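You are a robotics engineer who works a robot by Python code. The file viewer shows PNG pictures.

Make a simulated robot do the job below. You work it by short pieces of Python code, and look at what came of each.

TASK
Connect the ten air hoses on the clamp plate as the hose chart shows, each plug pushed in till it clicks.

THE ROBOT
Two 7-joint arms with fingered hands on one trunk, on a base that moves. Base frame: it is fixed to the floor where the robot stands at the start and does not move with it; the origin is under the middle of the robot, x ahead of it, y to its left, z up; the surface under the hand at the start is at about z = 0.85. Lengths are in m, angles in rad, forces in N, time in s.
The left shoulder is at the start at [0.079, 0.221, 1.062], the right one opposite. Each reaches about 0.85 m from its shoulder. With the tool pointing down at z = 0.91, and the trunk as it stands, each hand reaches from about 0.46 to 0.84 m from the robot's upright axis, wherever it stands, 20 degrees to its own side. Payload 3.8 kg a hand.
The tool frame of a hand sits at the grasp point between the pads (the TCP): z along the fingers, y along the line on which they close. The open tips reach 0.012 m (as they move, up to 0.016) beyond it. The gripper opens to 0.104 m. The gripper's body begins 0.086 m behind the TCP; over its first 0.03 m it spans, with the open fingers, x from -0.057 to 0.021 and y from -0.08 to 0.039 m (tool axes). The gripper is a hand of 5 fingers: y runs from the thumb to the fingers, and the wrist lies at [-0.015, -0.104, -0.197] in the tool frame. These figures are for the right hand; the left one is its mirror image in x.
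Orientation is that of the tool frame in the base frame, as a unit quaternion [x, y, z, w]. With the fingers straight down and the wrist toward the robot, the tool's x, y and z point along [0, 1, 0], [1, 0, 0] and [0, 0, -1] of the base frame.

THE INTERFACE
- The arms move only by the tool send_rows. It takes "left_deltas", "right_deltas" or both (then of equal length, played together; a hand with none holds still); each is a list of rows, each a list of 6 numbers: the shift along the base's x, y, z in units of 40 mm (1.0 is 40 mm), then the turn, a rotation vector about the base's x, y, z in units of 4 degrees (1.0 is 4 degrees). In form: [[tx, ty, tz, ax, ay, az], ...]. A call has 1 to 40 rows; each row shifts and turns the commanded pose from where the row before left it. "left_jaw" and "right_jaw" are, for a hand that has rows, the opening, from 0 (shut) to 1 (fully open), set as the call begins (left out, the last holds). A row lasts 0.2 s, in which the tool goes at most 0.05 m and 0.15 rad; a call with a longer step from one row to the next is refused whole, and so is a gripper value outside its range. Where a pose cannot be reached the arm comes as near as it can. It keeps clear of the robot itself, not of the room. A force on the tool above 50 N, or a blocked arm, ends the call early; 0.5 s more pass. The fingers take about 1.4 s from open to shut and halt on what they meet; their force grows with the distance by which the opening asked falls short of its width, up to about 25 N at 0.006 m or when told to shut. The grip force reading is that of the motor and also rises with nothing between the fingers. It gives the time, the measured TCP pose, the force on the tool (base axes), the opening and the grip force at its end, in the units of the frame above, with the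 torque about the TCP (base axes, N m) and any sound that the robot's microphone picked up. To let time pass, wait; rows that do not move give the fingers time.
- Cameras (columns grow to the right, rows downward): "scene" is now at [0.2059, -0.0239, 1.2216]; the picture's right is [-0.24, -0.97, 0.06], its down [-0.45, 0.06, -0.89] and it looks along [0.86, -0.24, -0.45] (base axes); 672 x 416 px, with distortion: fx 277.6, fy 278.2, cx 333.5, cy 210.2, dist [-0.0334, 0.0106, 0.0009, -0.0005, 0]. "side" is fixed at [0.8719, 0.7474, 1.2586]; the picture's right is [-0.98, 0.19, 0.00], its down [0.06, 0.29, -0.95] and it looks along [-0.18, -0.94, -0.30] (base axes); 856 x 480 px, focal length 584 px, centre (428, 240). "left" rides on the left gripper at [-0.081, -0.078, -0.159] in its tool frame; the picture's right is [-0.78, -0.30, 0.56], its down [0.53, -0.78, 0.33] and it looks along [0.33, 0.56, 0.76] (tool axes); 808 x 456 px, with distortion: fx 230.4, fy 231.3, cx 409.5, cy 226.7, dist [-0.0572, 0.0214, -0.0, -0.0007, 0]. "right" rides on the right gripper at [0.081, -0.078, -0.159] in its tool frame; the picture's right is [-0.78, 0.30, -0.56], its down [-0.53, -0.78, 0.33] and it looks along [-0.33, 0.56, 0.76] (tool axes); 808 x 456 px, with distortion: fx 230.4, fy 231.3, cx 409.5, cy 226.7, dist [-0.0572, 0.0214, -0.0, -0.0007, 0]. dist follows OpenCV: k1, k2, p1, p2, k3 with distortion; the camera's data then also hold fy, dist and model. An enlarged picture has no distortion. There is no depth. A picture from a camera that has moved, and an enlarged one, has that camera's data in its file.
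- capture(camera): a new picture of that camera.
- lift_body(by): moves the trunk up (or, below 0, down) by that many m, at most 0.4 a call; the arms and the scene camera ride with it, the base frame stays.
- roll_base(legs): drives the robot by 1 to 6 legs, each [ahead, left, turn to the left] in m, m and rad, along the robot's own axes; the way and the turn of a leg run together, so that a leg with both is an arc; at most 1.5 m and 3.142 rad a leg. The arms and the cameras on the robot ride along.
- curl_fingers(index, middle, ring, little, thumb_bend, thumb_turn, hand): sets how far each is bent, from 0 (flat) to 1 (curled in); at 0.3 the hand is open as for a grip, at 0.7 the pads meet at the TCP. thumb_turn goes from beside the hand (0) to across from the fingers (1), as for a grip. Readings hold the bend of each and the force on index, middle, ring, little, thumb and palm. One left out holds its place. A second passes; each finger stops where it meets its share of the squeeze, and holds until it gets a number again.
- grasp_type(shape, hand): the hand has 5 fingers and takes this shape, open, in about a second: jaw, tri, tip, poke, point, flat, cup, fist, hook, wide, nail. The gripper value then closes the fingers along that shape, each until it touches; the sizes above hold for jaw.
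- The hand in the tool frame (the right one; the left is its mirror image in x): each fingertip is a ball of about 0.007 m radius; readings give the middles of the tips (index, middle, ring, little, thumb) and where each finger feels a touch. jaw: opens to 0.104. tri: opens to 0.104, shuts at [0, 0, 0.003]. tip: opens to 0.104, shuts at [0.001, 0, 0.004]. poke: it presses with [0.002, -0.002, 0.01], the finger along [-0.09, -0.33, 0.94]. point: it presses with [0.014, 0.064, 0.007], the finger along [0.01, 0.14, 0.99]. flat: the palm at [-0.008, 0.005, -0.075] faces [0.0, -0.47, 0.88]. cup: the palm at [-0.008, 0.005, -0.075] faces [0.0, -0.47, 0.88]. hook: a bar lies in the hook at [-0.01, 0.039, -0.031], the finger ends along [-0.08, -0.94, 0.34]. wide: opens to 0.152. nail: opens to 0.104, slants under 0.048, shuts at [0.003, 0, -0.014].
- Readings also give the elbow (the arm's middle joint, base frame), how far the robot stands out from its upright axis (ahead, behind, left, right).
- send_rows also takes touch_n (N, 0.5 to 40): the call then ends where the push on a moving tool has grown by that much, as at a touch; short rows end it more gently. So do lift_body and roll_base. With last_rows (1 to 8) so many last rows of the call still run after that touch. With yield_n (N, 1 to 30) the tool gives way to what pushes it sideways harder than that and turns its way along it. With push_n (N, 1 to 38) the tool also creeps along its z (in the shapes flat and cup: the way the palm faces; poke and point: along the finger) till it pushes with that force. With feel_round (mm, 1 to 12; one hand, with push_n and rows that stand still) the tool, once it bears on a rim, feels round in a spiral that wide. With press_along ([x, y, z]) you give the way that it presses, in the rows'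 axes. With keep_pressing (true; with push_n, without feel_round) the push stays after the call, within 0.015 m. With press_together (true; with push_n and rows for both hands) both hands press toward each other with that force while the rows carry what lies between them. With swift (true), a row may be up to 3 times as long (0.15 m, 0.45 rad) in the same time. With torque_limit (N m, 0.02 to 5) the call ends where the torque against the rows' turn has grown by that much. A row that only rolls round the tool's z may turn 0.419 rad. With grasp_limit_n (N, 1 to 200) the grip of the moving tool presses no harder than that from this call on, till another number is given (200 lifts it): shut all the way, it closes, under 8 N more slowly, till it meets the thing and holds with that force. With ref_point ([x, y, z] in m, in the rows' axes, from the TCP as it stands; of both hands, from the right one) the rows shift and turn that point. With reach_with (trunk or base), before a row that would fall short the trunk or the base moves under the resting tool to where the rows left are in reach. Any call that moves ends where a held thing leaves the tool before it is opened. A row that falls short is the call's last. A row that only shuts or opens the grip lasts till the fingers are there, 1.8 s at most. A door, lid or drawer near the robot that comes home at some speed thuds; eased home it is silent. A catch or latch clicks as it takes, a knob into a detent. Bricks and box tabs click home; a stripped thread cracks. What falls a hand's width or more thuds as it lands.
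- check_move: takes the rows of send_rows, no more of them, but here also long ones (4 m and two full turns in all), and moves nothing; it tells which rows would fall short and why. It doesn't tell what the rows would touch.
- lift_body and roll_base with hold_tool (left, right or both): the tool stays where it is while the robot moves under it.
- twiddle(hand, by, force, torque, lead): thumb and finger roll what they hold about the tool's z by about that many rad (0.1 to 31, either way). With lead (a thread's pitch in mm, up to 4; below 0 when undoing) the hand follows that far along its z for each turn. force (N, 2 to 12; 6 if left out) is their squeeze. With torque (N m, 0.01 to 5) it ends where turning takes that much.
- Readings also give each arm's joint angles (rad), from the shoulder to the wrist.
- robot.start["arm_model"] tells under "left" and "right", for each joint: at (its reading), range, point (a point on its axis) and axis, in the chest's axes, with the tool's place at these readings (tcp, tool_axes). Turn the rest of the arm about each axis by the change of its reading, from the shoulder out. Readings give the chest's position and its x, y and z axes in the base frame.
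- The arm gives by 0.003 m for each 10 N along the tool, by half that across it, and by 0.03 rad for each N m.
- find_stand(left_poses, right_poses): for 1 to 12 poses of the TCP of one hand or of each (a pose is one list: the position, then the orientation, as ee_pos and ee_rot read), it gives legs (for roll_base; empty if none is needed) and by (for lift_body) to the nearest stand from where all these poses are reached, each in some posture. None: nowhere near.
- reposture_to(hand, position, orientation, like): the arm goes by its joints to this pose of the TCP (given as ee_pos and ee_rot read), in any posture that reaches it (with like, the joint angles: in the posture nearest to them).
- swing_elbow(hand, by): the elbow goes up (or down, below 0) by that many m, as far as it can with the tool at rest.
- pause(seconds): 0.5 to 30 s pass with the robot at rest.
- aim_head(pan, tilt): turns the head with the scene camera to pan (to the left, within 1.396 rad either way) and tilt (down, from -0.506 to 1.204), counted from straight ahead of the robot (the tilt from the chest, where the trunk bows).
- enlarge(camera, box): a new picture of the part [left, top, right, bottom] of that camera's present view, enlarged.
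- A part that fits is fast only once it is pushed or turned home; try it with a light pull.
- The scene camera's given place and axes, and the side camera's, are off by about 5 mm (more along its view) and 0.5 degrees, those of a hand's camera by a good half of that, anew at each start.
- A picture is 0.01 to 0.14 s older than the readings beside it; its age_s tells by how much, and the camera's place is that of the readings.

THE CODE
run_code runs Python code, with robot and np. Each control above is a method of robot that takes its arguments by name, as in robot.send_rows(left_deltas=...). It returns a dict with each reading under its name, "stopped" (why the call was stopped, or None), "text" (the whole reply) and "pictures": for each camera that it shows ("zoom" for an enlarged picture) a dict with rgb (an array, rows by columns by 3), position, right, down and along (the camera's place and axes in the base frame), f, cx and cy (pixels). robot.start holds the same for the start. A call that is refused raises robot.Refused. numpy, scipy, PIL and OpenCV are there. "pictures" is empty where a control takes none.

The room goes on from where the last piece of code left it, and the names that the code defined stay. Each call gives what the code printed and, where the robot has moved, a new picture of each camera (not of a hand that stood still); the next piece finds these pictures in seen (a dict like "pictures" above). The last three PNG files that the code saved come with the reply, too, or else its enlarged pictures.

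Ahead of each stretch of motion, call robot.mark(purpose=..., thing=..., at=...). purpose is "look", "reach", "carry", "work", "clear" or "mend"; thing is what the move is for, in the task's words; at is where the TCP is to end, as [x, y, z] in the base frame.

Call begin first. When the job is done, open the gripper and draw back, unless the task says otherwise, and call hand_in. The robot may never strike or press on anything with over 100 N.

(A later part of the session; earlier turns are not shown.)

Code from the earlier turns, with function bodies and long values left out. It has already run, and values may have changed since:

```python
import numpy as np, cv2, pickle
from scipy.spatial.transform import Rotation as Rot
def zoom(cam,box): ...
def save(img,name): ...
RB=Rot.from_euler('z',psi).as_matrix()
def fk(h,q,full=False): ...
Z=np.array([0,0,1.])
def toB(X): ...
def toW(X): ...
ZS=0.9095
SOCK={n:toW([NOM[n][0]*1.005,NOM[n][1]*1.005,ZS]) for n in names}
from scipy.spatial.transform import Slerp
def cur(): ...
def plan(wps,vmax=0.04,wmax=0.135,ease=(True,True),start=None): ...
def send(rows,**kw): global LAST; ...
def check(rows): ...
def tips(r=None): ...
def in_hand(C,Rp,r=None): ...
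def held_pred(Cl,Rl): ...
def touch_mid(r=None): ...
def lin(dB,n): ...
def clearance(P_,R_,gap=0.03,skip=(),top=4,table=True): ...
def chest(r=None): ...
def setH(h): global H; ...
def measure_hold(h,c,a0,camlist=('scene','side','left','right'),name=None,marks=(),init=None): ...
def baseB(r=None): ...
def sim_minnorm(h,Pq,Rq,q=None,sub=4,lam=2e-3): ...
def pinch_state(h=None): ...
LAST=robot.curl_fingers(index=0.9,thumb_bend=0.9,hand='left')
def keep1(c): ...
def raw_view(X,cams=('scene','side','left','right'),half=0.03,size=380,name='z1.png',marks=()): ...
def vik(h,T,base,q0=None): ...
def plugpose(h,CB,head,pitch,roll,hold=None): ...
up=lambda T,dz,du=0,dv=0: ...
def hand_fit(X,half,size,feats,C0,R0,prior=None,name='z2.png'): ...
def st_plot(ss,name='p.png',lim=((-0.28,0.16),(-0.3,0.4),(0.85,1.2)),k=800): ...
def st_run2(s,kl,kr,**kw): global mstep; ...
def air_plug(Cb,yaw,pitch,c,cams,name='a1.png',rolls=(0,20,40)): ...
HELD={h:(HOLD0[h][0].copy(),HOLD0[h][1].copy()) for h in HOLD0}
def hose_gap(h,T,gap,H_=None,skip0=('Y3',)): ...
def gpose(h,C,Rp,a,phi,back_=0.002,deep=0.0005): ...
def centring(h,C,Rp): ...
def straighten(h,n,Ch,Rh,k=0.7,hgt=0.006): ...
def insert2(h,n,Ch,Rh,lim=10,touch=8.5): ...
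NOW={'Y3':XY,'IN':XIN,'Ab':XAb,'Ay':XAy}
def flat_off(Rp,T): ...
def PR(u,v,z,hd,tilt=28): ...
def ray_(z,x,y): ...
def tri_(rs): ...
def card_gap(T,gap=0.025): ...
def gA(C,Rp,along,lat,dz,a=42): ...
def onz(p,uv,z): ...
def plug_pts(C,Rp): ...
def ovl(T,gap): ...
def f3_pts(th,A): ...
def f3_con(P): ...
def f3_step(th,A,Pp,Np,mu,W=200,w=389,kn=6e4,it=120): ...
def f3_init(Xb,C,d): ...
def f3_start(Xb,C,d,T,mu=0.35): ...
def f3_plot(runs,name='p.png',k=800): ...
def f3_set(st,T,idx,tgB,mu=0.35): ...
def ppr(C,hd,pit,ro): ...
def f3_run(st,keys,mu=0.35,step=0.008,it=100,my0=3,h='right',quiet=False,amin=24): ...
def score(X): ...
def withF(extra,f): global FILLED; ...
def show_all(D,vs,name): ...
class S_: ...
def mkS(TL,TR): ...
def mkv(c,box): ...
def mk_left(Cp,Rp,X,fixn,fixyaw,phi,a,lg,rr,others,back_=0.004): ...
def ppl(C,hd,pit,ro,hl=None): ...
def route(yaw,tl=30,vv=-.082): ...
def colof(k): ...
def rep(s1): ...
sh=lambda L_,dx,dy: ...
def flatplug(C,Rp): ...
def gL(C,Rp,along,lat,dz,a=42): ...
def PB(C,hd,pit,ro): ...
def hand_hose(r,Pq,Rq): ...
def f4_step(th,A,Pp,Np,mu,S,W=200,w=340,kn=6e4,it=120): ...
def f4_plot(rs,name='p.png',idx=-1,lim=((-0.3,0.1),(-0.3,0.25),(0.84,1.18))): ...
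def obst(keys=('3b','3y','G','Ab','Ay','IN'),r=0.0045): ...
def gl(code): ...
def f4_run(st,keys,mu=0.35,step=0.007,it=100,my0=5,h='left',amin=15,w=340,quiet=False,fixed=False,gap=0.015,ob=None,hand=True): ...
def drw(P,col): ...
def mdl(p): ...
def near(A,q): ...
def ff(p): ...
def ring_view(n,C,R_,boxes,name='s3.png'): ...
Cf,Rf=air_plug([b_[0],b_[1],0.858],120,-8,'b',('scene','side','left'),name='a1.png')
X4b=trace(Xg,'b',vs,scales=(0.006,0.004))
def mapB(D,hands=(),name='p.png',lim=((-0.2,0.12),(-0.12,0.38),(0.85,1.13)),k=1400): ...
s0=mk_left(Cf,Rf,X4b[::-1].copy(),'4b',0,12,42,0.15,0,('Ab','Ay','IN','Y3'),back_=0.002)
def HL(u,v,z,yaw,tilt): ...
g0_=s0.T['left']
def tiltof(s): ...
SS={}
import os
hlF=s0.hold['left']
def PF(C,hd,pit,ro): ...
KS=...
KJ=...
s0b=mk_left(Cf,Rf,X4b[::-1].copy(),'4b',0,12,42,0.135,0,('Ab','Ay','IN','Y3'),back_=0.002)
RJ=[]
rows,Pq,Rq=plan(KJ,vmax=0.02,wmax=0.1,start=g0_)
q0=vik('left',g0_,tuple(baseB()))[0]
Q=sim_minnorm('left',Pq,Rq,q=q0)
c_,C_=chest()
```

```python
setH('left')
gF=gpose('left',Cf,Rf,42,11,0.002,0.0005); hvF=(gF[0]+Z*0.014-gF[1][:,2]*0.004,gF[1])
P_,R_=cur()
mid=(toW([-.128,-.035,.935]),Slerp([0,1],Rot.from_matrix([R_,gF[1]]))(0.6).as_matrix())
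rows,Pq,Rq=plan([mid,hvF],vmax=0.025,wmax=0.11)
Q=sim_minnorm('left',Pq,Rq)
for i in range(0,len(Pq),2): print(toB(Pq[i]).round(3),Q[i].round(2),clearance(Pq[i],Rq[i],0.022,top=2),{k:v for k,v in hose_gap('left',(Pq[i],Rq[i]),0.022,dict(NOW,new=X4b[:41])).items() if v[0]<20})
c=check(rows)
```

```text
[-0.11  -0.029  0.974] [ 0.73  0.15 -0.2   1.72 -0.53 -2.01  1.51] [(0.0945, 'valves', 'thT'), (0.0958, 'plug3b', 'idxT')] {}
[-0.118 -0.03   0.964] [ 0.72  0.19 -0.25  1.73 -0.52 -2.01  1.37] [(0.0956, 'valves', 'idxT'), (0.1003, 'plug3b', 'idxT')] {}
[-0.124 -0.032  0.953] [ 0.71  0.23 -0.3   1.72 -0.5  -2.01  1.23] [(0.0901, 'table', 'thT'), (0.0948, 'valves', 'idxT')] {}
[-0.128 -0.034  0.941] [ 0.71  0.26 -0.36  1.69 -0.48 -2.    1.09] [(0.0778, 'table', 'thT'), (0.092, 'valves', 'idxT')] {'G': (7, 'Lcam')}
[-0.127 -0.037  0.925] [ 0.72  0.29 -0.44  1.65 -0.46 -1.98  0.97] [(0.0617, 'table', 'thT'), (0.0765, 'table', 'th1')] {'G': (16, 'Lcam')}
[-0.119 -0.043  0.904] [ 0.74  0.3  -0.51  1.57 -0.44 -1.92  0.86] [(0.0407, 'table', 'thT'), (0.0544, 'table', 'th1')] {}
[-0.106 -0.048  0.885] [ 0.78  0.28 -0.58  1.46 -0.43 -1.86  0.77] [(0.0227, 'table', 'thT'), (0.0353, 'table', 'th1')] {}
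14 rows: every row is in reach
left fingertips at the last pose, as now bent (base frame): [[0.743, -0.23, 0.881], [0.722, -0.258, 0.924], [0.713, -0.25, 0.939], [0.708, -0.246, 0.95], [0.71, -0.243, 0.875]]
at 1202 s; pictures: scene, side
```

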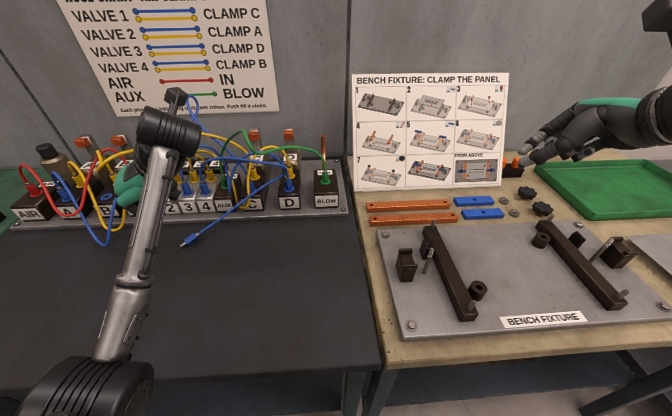

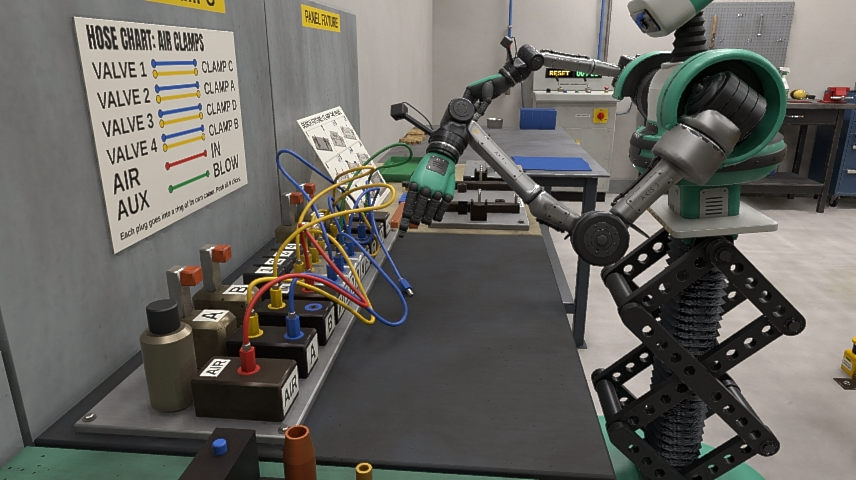

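```python
mid=(toW([-.135,-.02,.932]),Slerp([0,1],Rot.from_matrix([R_,gF[1]]))(0.6).as_matrix())
rows,Pq,Rq=plan([mid,hvF],vmax=0.025,wmax=0.11)
print([hose_gap('left',(Pq[i],Rq[i]),0.022)['G'] for i in range(len(Pq))])
c=check(rows)
if 'every row' in c['text']:
    robot.mark(purpose='reach',thing='loose plug of the blue hose, for clamp B',at=[float(x) for x in gF[0]])
    r=send(rows+[[0]*6],jaw=0.215)
    err=cur()[0]-hvF[0]; print((err@RB).round(4))
    keep1('left'); keep1('right')
    Cx,Rx=air_plug(toB(Cf),123,-17,'b',('scene','side','left'),name='a1.png',rolls=(16,))
    o=centring('left',Cx,Rx)
```

```text
[(84, 'Lcam'), (75, 'Lcam'), (62, 'Lcam'), (49, 'Lcam'), (37, 'Lcam'), (27, 'Lcam'), (22, 'Lcam'), (23, 'Lcam'), (29, 'Lcam'), (36, 'Lcam'), (45, 'Lcam'), (43, 'Lwrist'), (37, 'Lwrist'), (34, 'Lwrist')]
14 rows: every row is in reach
left fingertips at the last pose, as now bent (base frame): [[0.743, -0.23, 0.881], [0.721, -0.258, 0.924], [0.712, -0.25, 0.939], [0.708, -0.245, 0.95], [0.71, -0.242, 0.875]]
t 1205.3 stop: None | tcpB [-0.1037 -0.0512  0.8801] F [0.4 0.1 0.1] gap 0.0222 ff [0.0, 0.0, 0.1, 0.0, 0.0, 0.0] q [ 0.74  0.21 -0.5   1.43 -0.54 -1.81  0.68] []
[-0.0006 -0.0015 -0.0015]
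   [-0.1046 -0.0448  0.8604] yaw 123.1 pitch -17.4 roll 16.2 [40, 66, 39] [-0.  -0.1 -0.1 -0.1  0.2  0.2] 0.37
  plug centre from the tips (mm): outward 15.0 along pin 8.2 across 0.3
at 1205 s; pictures: scene, left, side, a1.png
```

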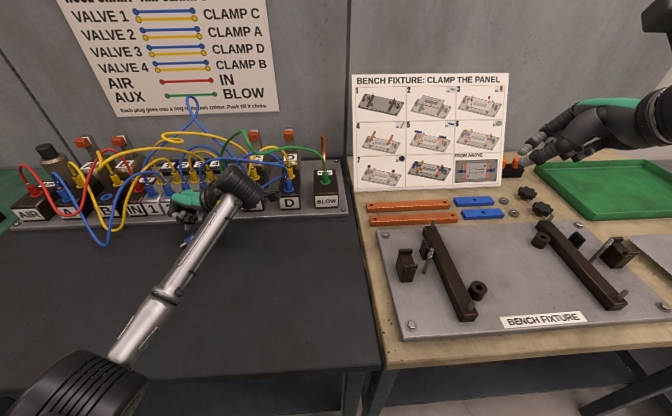

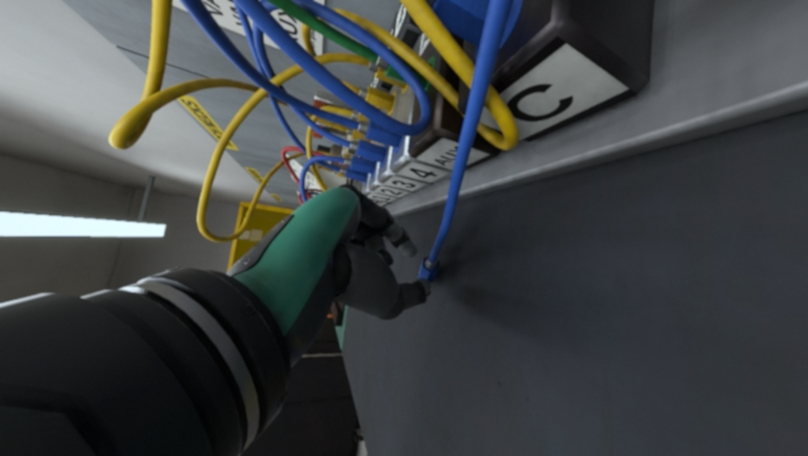

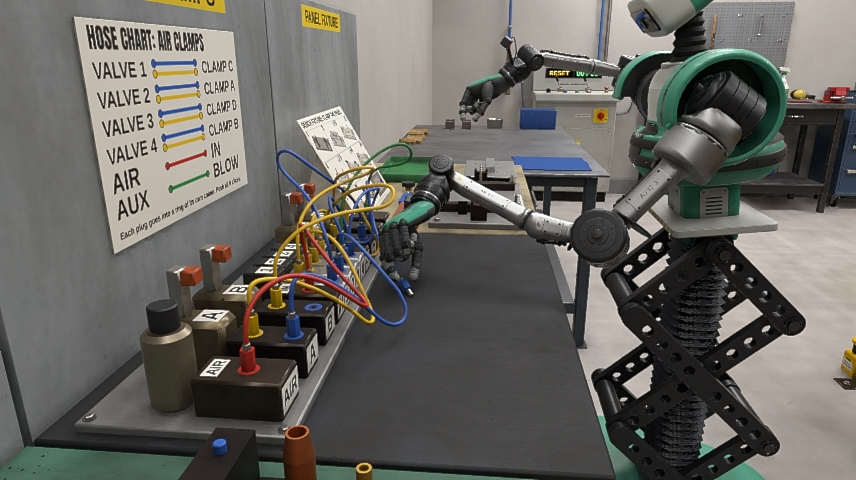

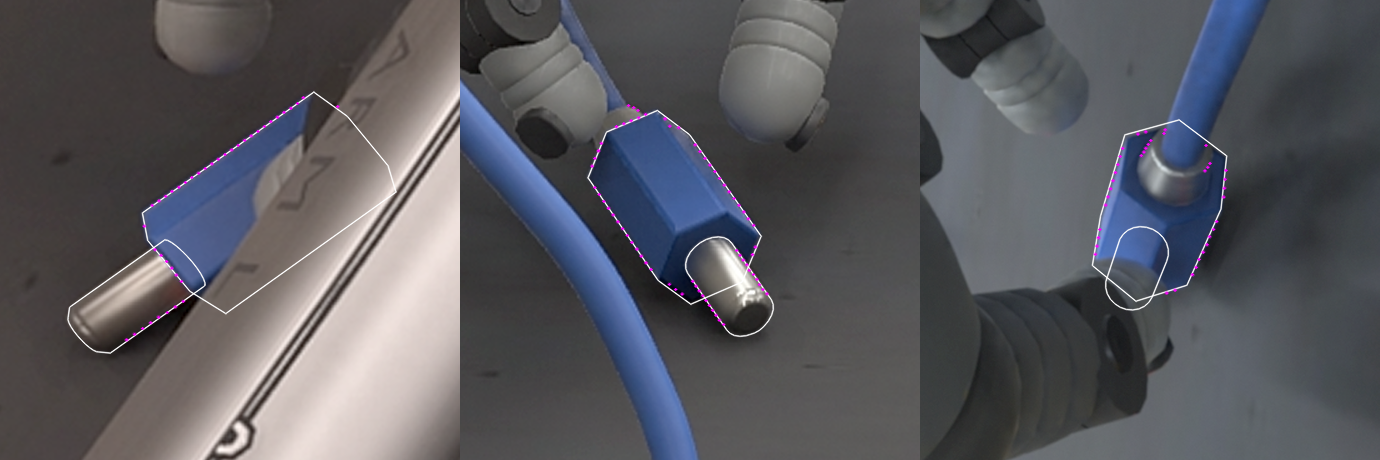

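```python
P_,R_=cur(); out_,al_,ac_,n_=o
d=n_*(out_+0.0003)+Rx[:,2]*(al_-0.0015)+R_[:,1]*(ac_-0.001)
rows,Pq,Rq=plan([(P_+d+0.4*0*err,R_)],vmax=0.005,ease=(False,True))
r=send(rows+[[0]*6],touch_n=4)
print(toB(tips()).round(4))
keep1('left')
Cx,Rx=air_plug(toB(Cx),123,-17,'b',('scene','side','left'),name='a1.png',rolls=(16,))
o=centring('left',Cx,Rx); print(flat_off(Rx,cur()))
```

```text
t 1206.8 stop: None | tcpB [-0.1033 -0.0482  0.8644] F [ 0.3 -0.6  1.5] gap 0.0221 ff [0.0, 0.0, 0.0, 0.0, 2.0, 0.0] q [ 0.72  0.21 -0.5   1.41 -0.54 -1.78  0.71] []
[[-0.0904 -0.0348  0.8641]
 [-0.1189 -0.0561  0.8596]]
   [-0.1046 -0.0447  0.8606] yaw 123.0 pitch -17.3 roll 17.2 [58, 66, 44] [ 0.2  0.1 -0.   0.1 -0.2  0.1] 0.51
  plug centre from the tips (mm): outward 1.1 along pin 1.0 across 0.3
2
at 1207 s; pictures: scene, left, side, a1.png
```

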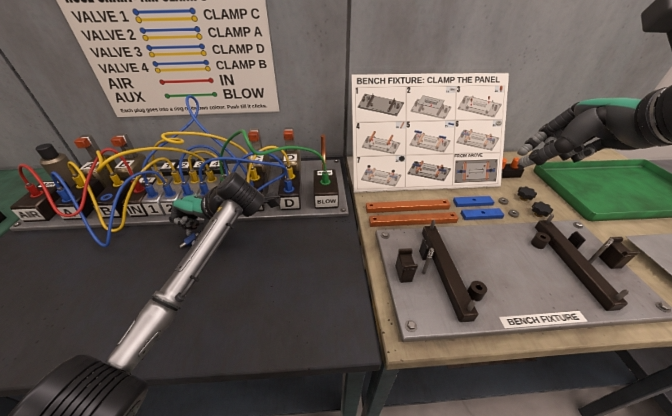

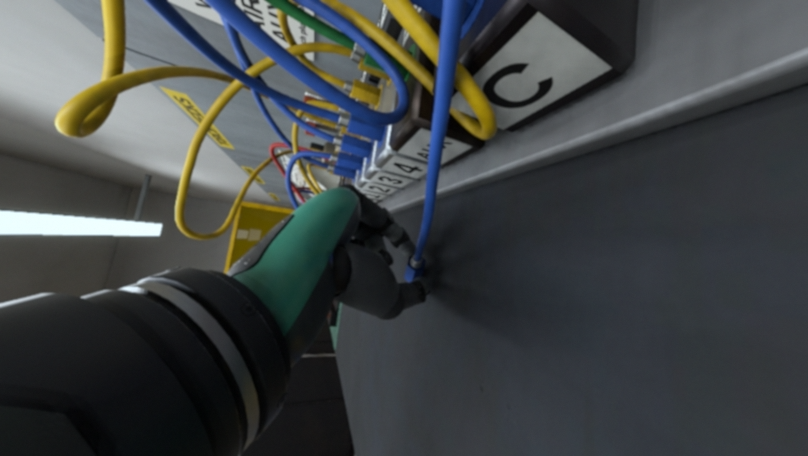

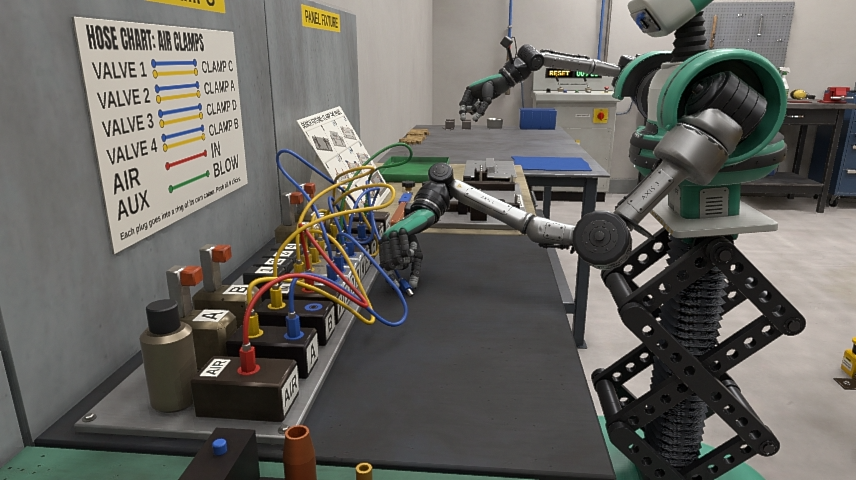

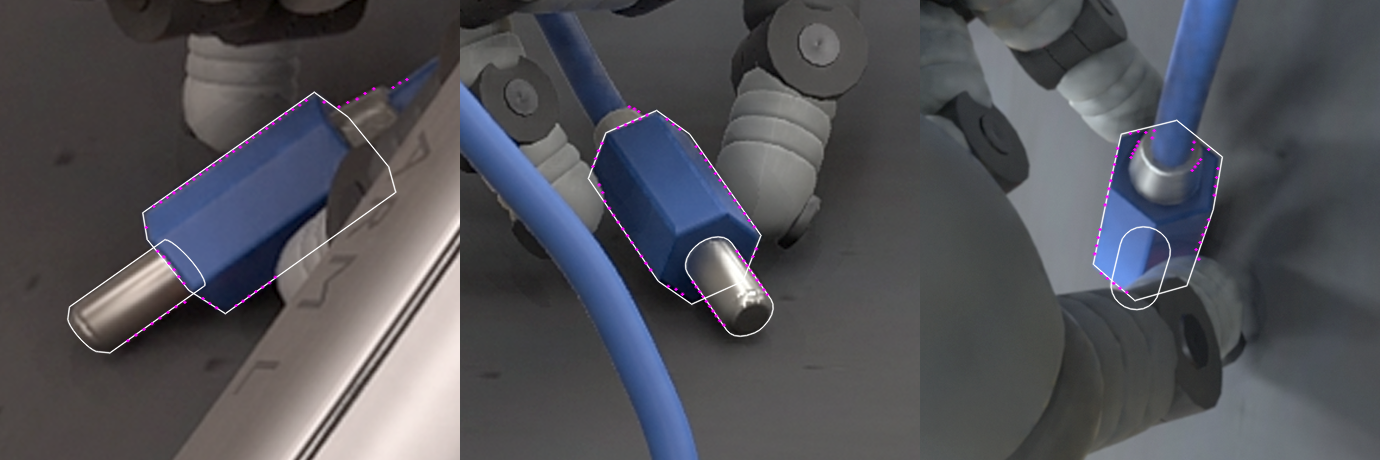

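```python
r=send(lin([0,0,-0.001],1)+[[0]*6]*5,jaw=0.0,grasp_limit_n=16); pinch_state()
f=np.array(LAST['left_fingertips']); dy=(f[0]-f[4])[1]
HELD['left']=in_hand(Cx,Rx)
if 0.0195<dy<0.027:
    robot.mark(purpose='carry',thing='blue hose plug to the blue socket of clamp B',at=[float(x) for x in KJ[-2][0]])
    r=send(lin([-0.001,0,0.005],1)+lin([-0.006,0.003,0.015],2)+[[0]*6],jaw=0.0,grasp_limit_n=12); pinch_state()
    keep1('left')
    Ch,Rh=measure_hold('left','b',42,camlist=('side','left','scene'),init=held_pred(*HELD['left']))
    centring('left',Ch,Rh); print(flat_off(Rh,cur()))
```

```text
t 1208.5 stop: None | tcpB [-0.1022 -0.0483  0.8649] F [ 0.1 -0.5  2. ] gap 0.0119 ff [6.4, 0.0, 0.1, 0.0, 7.6, 0.1] q [ 0.72  0.21 -0.5   1.41 -0.54 -1.78  0.71] []
   left pinch: tips dx -0.0012 dy 0.0252 dz 0.0019 force 6.4 7.6
t 1209.5 stop: None | tcpB [-0.1086 -0.0441  0.8835] F [-0.7  0.2  0.3] gap 0.0123 ff [4.4, 0.0, 0.1, 0.0, 4.3, 0.1] q [ 0.72  0.22 -0.48  1.48 -0.54 -1.82  0.67] []
   left pinch: tips dx -0.0006 dy 0.0264 dz 0.0022 force 4.4 4.3
held: Cl [ 0.0013 -0.0023  0.0053] a -42.3 side -0.7 axisB [-0.537   0.7903 -0.2949] tipB [-0.1272 -0.0199  0.871 ] grip at -0.0024 [47, 32, 48] [-0.2  0.3 -0.6  0.2  0.4  0.1] 0.5
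  plug centre from the tips (mm): outward 0.8 along pin 2.8 across -0.2
1
at 1210 s; pictures: scene, left, side, left.png
```

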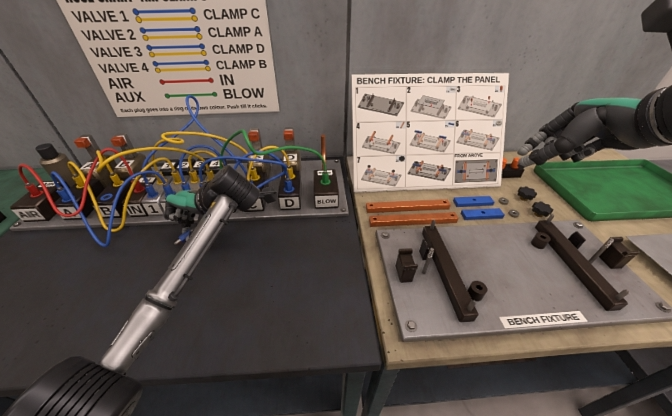

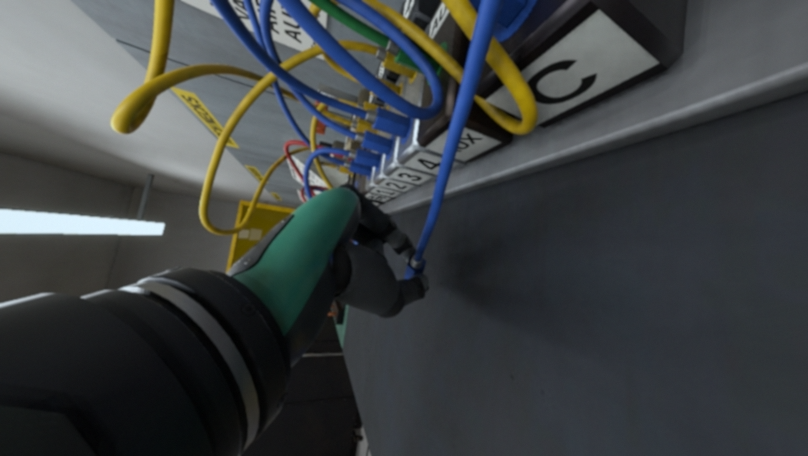

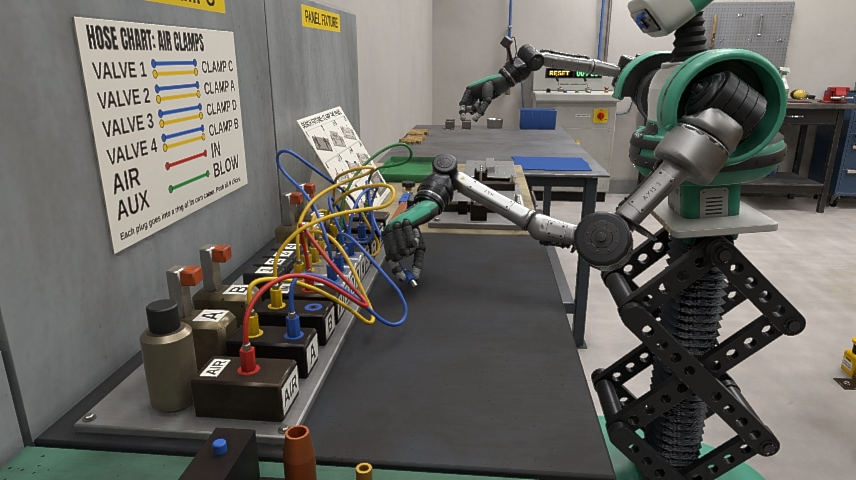

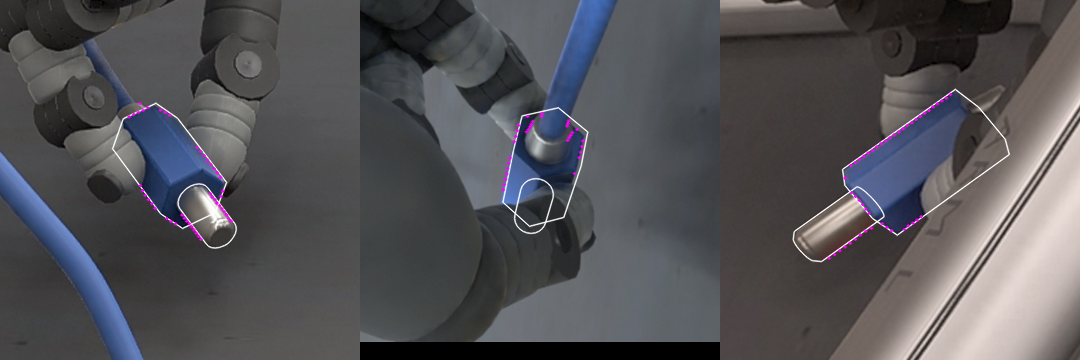

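```python
rows,Pq,Rq=plan(KJ[1:6],vmax=0.021,wmax=0.1)
c=robot.check_move(left_deltas=rows); print(len(rows),c['text'][:60])
if 'every row' in c['text']:
    r=send(rows+[[0]*6],jaw=0.0,grasp_limit_n=13); pinch_state()
    keep1('left'); keep1('right')
    raw_view(SOCK['Bb']+Z*0.045,cams=('side','left','scene'),half=0.07,size=480,marks=[SOCK['Bb']])
```

```text
29 every row is in reach
left fingertips at the last pose, as n
t 1216.0 stop: None | tcpB [0.0025 0.1799 0.9887] F [-0.6  0.8 -0.7] gap 0.0091 ff [6.0, 0.0, 0.1, 0.1, 6.5, 0.0] q [ 0.86  0.48 -0.04  1.28 -0.2  -1.32  1.68] []
   left pinch: tips dx -0.0028 dy 0.0243 dz 0.0009 force 6.0 6.5
at 1217 s; pictures: scene, left, side, z1.png
```

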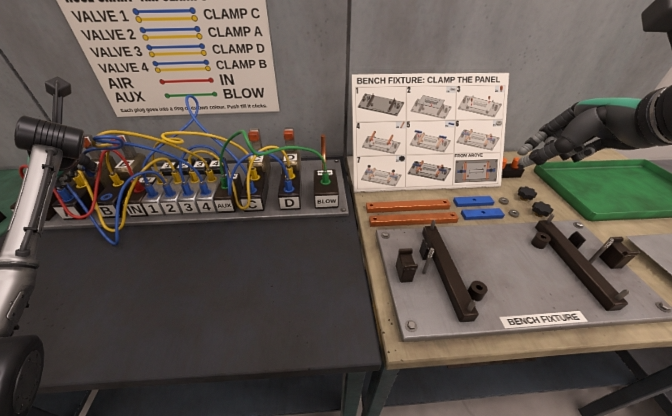

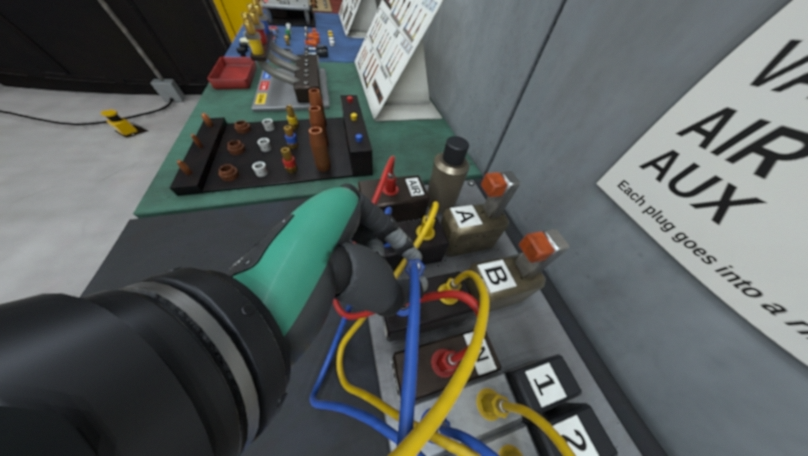

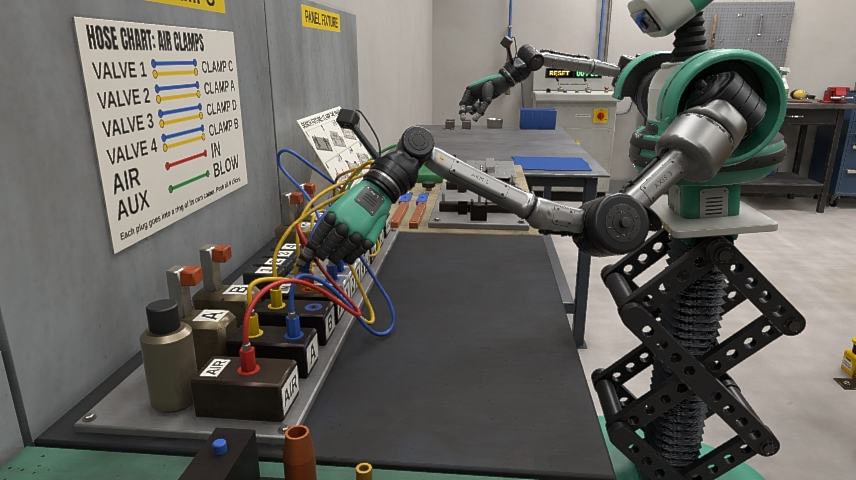

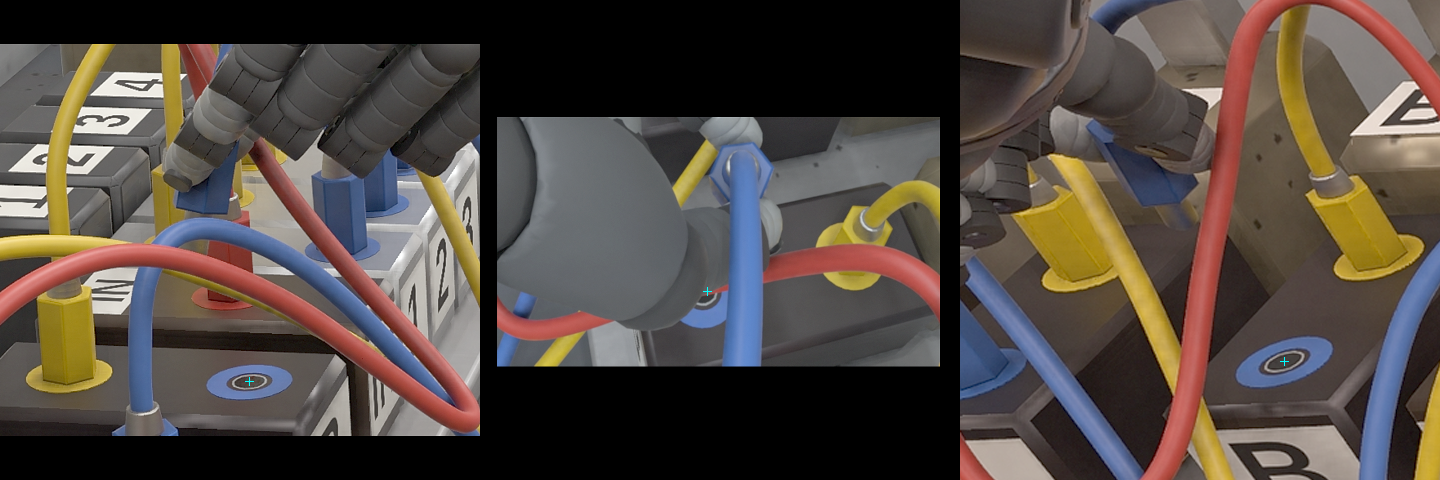

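```python
Ch,Rh=measure_hold('left','b',42,camlist=('side','scene'),init=held_pred(*HELD['left']))
print('tip off',((Ch+Rh[:,2]*0.028-SOCK['Bb'])@RB).round(4),'tilt %.1f'%np.degrees(np.arccos(-Rh[2,2]))); centring('left',Ch,Rh)
save(zoom('scene',[50,110,240,260])['rgb'],'s1.png'); save(zoom('left',[280,240,620,456])['rgb'],'s2.png')
```

```text
held: Cl [ 0.0021 -0.0025  0.0094] a -22.5 side 13.0 axisB [ 0.3137  0.2386 -0.9191] tipB [0.016  0.1843 0.9546] grip at -0.0061 [28, 31] [-0.  -0.1 -0.   0. ] 0.62
tip off [0.016  0.0123 0.0438] tilt 23.2
  plug centre from the tips (mm): outward 1.1 along pin 6.0 across 0.2
at 1222 s; pictures: left.png, s1.png, s2.png
```

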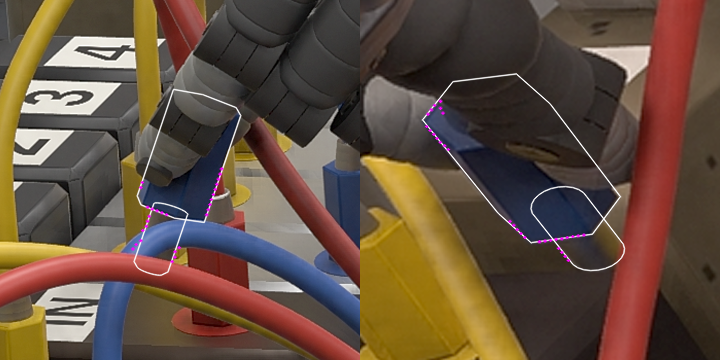

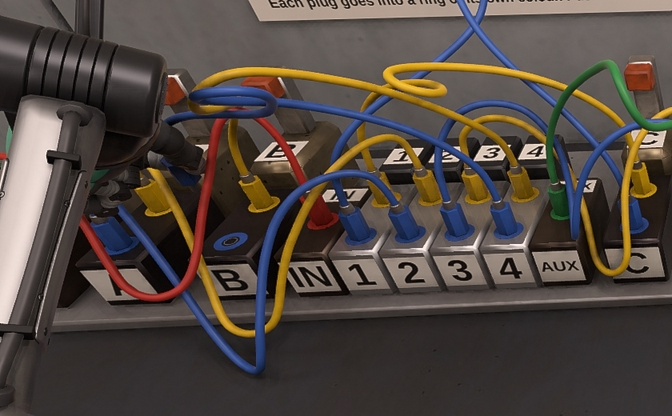

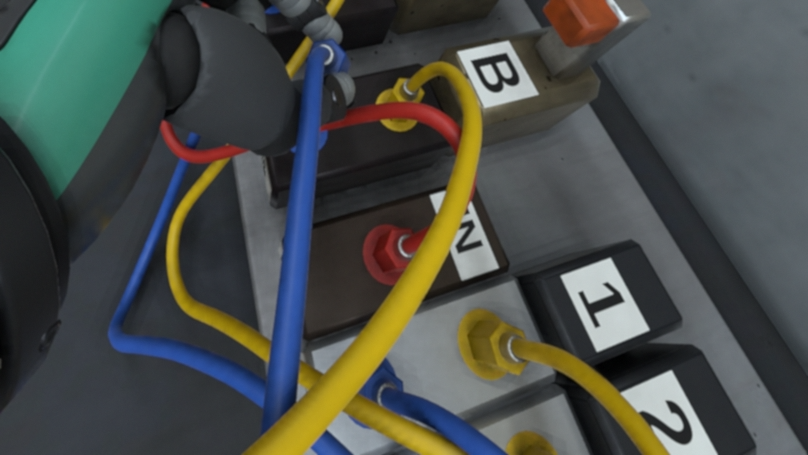

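```python
Ts=straighten('left','Bb',Ch,Rh,k=0.85,hgt=0.011); Tm=straighten('left','Bb',Ch,Rh,k=0.65,hgt=0.034); Tm=(Tm[0]+RB@[0.007,0.005,0],Tm[1]); Ts=(Ts[0]+RB@[0.001,0.0,0],Ts[1])
rows,Pq,Rq=plan([Tm,Ts],vmax=0.009,wmax=0.07)
print(len(rows),clearance(Ts[0]-Z*0.026,Ts[1],0.015,top=2))
r=send(rows+[[0]*6],jaw=0.0,grasp_limit_n=13); pinch_state()
keep1('left')
Ch,Rh=measure_hold('left','b',22,camlist=('side','scene'),init=held_pred(*HELD['left']),marks=[(SOCK['Bb'],0.004)])
print('tip off',((Ch+Rh[:,2]*0.028-SOCK['Bb'])@RB).round(4),'tilt %.1f'%np.degrees(np.arccos(-Rh[2,2]))); centring('left',Ch,Rh)
raw_view(SOCK['Bb']+Z*0.02,cams=('side','scene'),half=0.04,size=600,marks=[SOCK['Bb'],Ch+Rh[:,2]*0.028])
```

```text
9 [(0.008, 'B', 'idxT'), (0.0322, 'valves', 'thT')]
t 1227.6 stop: None | tcpB [-0.0018  0.1734  0.9613] F [-0.4  0.2 -0.7] gap 0.009 ff [6.5, 0.1, 0.0, 0.1, 6.4, 0.0] q [ 1.1   0.45 -0.04  0.93 -0.1  -1.49  1.52] []
   left pinch: tips dx -0.0025 dy 0.0255 dz 0.0003 force 6.5 6.4
held: Cl [ 0.0016 -0.0007  0.011 ] a -28.5 side 7.3 axisB [-0.046  -0.073  -0.9963] tipB [0.0004 0.1688 0.9231] grip at -0.0079 [9, 46] [-0.1 -0.  -0.   0. ] 0.64
tip off [ 0.0004 -0.0032  0.0124] tilt 4.9
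  plug centre from the tips (mm): outward 1.8 along pin 7.4 across 2.3
at 1230 s; pictures: scene, left, side, left.png, z1.png
```

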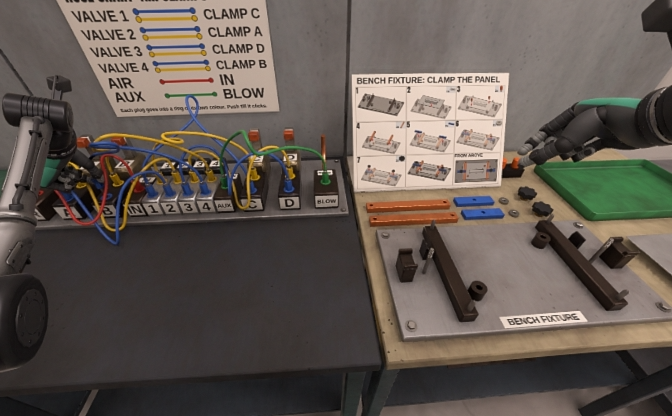

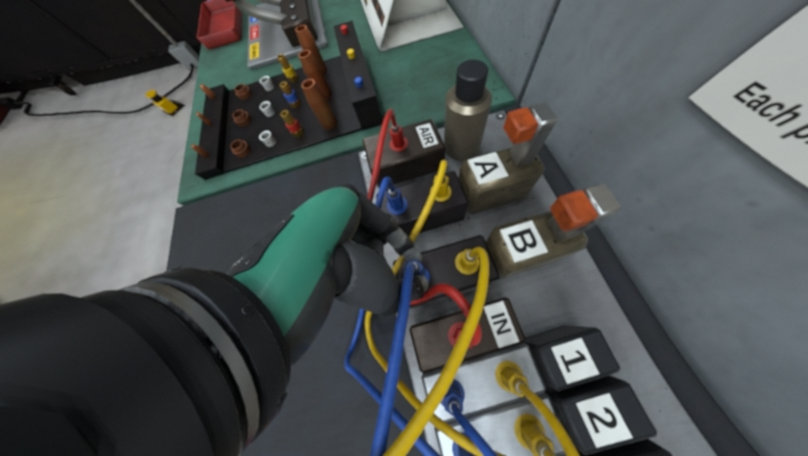

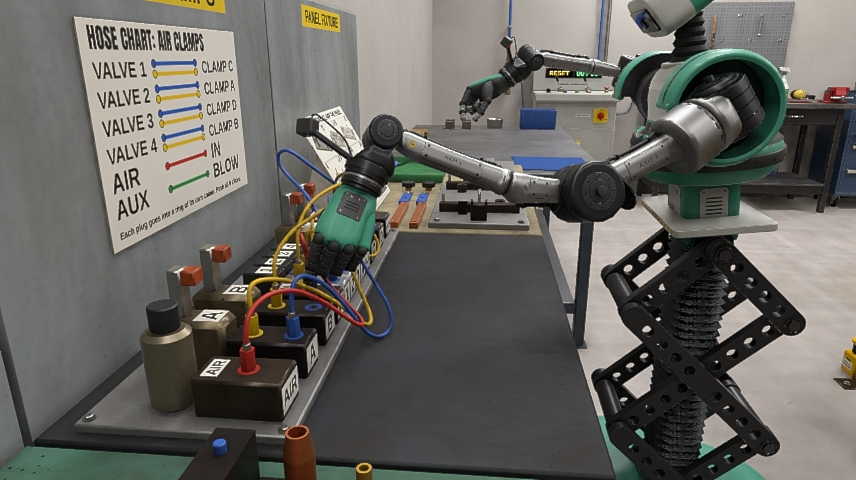

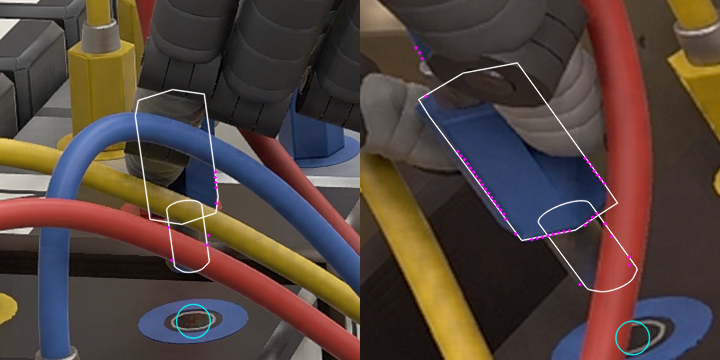

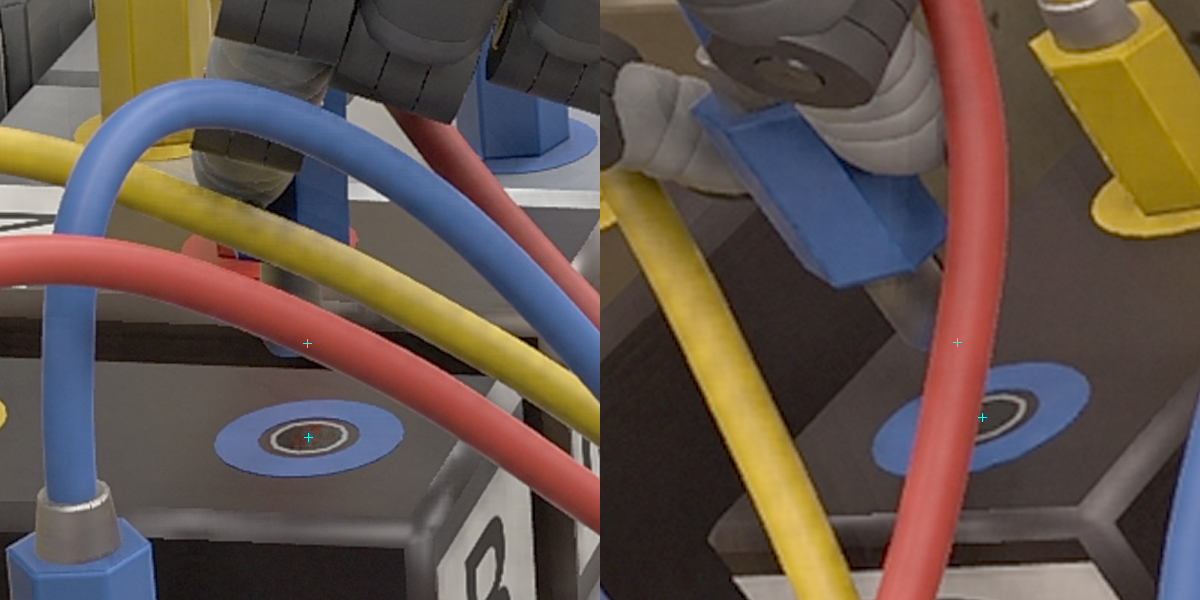

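```python
Xv=SOCK['Bb']+Z*0.02; gm=cur()[0]+cur()[1]@touch_mid()
feats={'side':dict(tip=(296,346)),'scene':dict(b=[(838,288),(912,271),(947,238)],v=[(692,110),(727,131)],tip=(936,335))}
Ch,Rh=hand_fit(Xv,0.04,600,feats,Ch,Rh,prior=lambda C,R_:(((gm-C)@R_)[:2])/0.001)
off=(Ch+Rh[:,2]*0.028-SOCK['Bb'])@RB; print('tip off',off.round(4)); centring('left',Ch,Rh)
HELD['left']=in_hand(Ch,Rh)
if np.linalg.norm(off[:2])<0.006 and -Rh[2,2]>0.98:
    Ts=straighten('left','Bb',Ch,Rh,k=0.4,hgt=0.003)
    rows,Pq,Rq=plan([Ts],vmax=0.005,wmax=0.04)
    r=send(rows+[[0]*6],jaw=0.0,grasp_limit_n=13); pinch_state()
    Cp_,Rp_=held_pred(*HELD['left']); print('pred tip',((Cp_+Rp_[:,2]*0.028-SOCK['Bb'])@RB).round(4))
    raw_view(SOCK['Bb']+Z*0.012,cams=('side','scene'),half=0.03,size=600,marks=[SOCK['Bb'],Cp_+Rp_[:,2]*0.028])
```

```text
cost 3.7 n 16 axisB [ 0.041  0.056 -0.998] tip sd [0.0005 0.0004 0.0003]
tip off [ 0.001  -0.0001  0.013 ]
  plug centre from the tips (mm): outward -0.3 along pin 6.9 across 1.8
t 1235.7 stop: None | tcpB [-0.0008  0.1735  0.9505] F [-0.1  0.6  0.5] gap 0.0091 ff [6.5, 0.1, 0.0, 0.1, 6.5, 0.0] q [ 1.12  0.44 -0.04  0.88 -0.09 -1.47  1.52] []
   left pinch: tips dx -0.0025 dy 0.0255 dz 0.0003 force 6.5 6.5
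pred tip [ 0.0014 -0.0008  0.0022]
at 1236 s; pictures: scene, left, side, z2.png, z1.png
```

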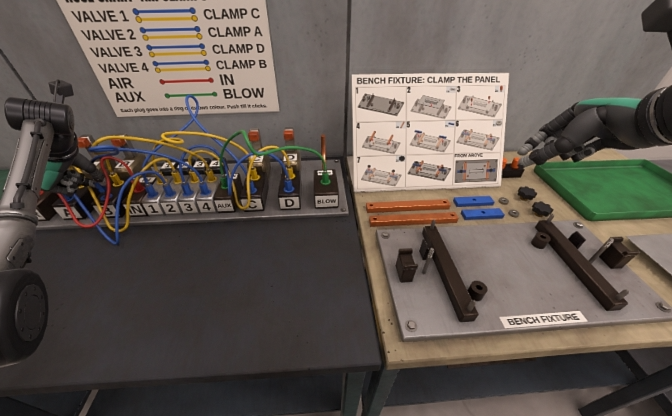

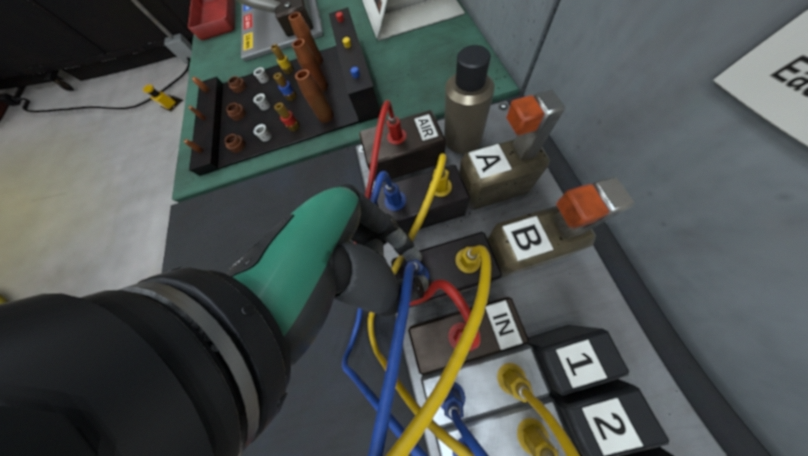

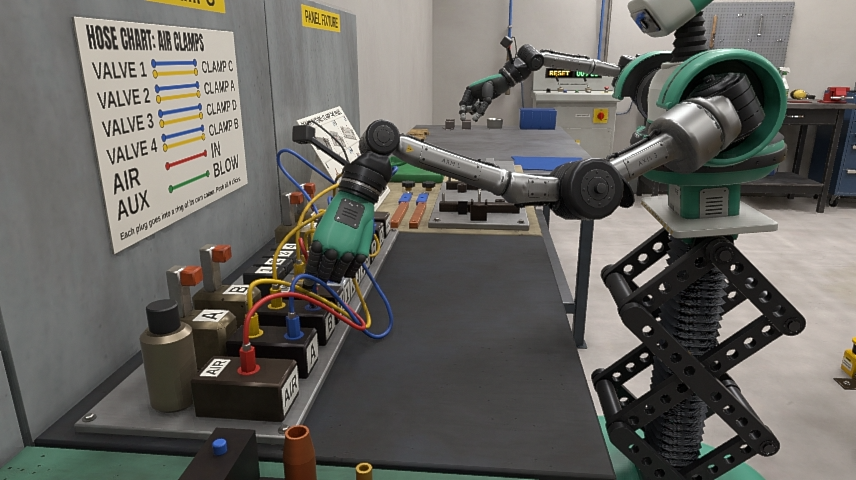

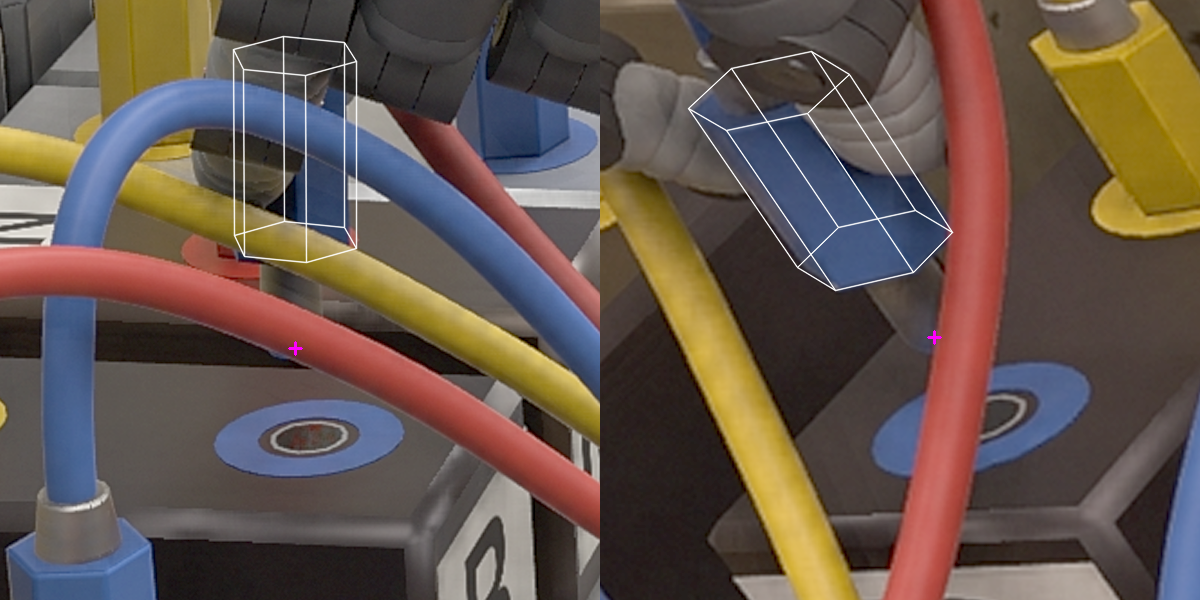

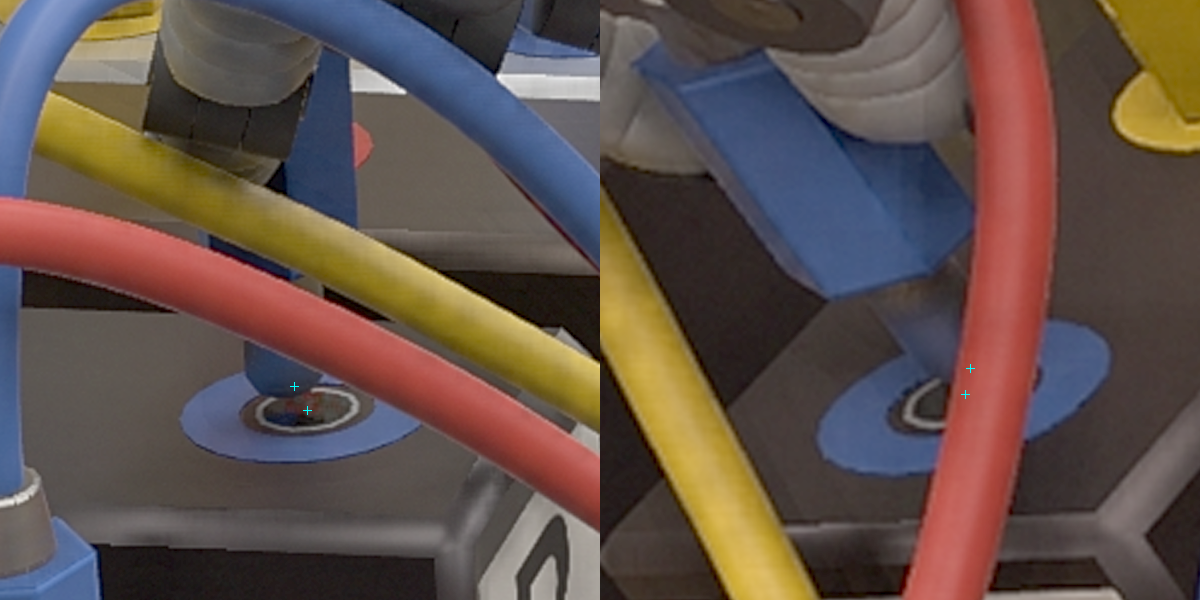

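```python
robot.mark(purpose='work',thing='push the blue plug into clamp B till it clicks',at=[float(x) for x in cur()[0]-Z*0.0175])
Ch,Rh=Cp_+RB@[0.001,0.0002,0],Rp_
insert2('left','Bb',Ch,Rh,lim=12)
Cp_,Rp_=held_pred(*HELD['left']); print('pred tip',((Cp_+Rp_[:,2]*0.028-SOCK['Bb'])@RB).round(4))
raw_view(SOCK['Bb']+Z*0.012,cams=('side','scene'),half=0.03,size=600,marks=[SOCK['Bb'],Cp_+Rp_[:,2]*0.013])
```

```text
t 1237.2 stop: None | tcpB [-0.0021  0.175   0.9514] F [-0.8  0.3  0.4] gap 0.0091 ff [6.5, 0.1, 0.0, 0.1, 6.5, 0.1] q [ 1.12  0.45 -0.03  0.89 -0.09 -1.48  1.51] []
  mouth off [0.001  0.001  0.0031]
hand tilt 24.4 -> 24.4 [(0.0223, 'B', 'idxT'), (0.0194, 'B', 'idxT'), (0.0165, 'B', 'idxT'), (0.0136, 'B', 'idxT')] seated [(0.0076, 'B', 'idxT')]
t 1239.8 stop: None | tcpB [-0.003   0.1745  0.9397] F [-0.6  0.9  4. ] gap 0.0063 ff [13.2, 0.1, 0.1, 0.0, 13.0, 0.0] q [ 1.1   0.44 -0.03  0.89 -0.09 -1.45  1.52] []
   left pinch: tips dx -0.0033 dy 0.0235 dz 0.0008 force 13.2 13.0
  short of plan by [-0.0007 -0.0008  0.0013]
pred tip [ 0.0002  0.0004 -0.0086]
at 1240 s; pictures: scene, left, side, z1.png
```

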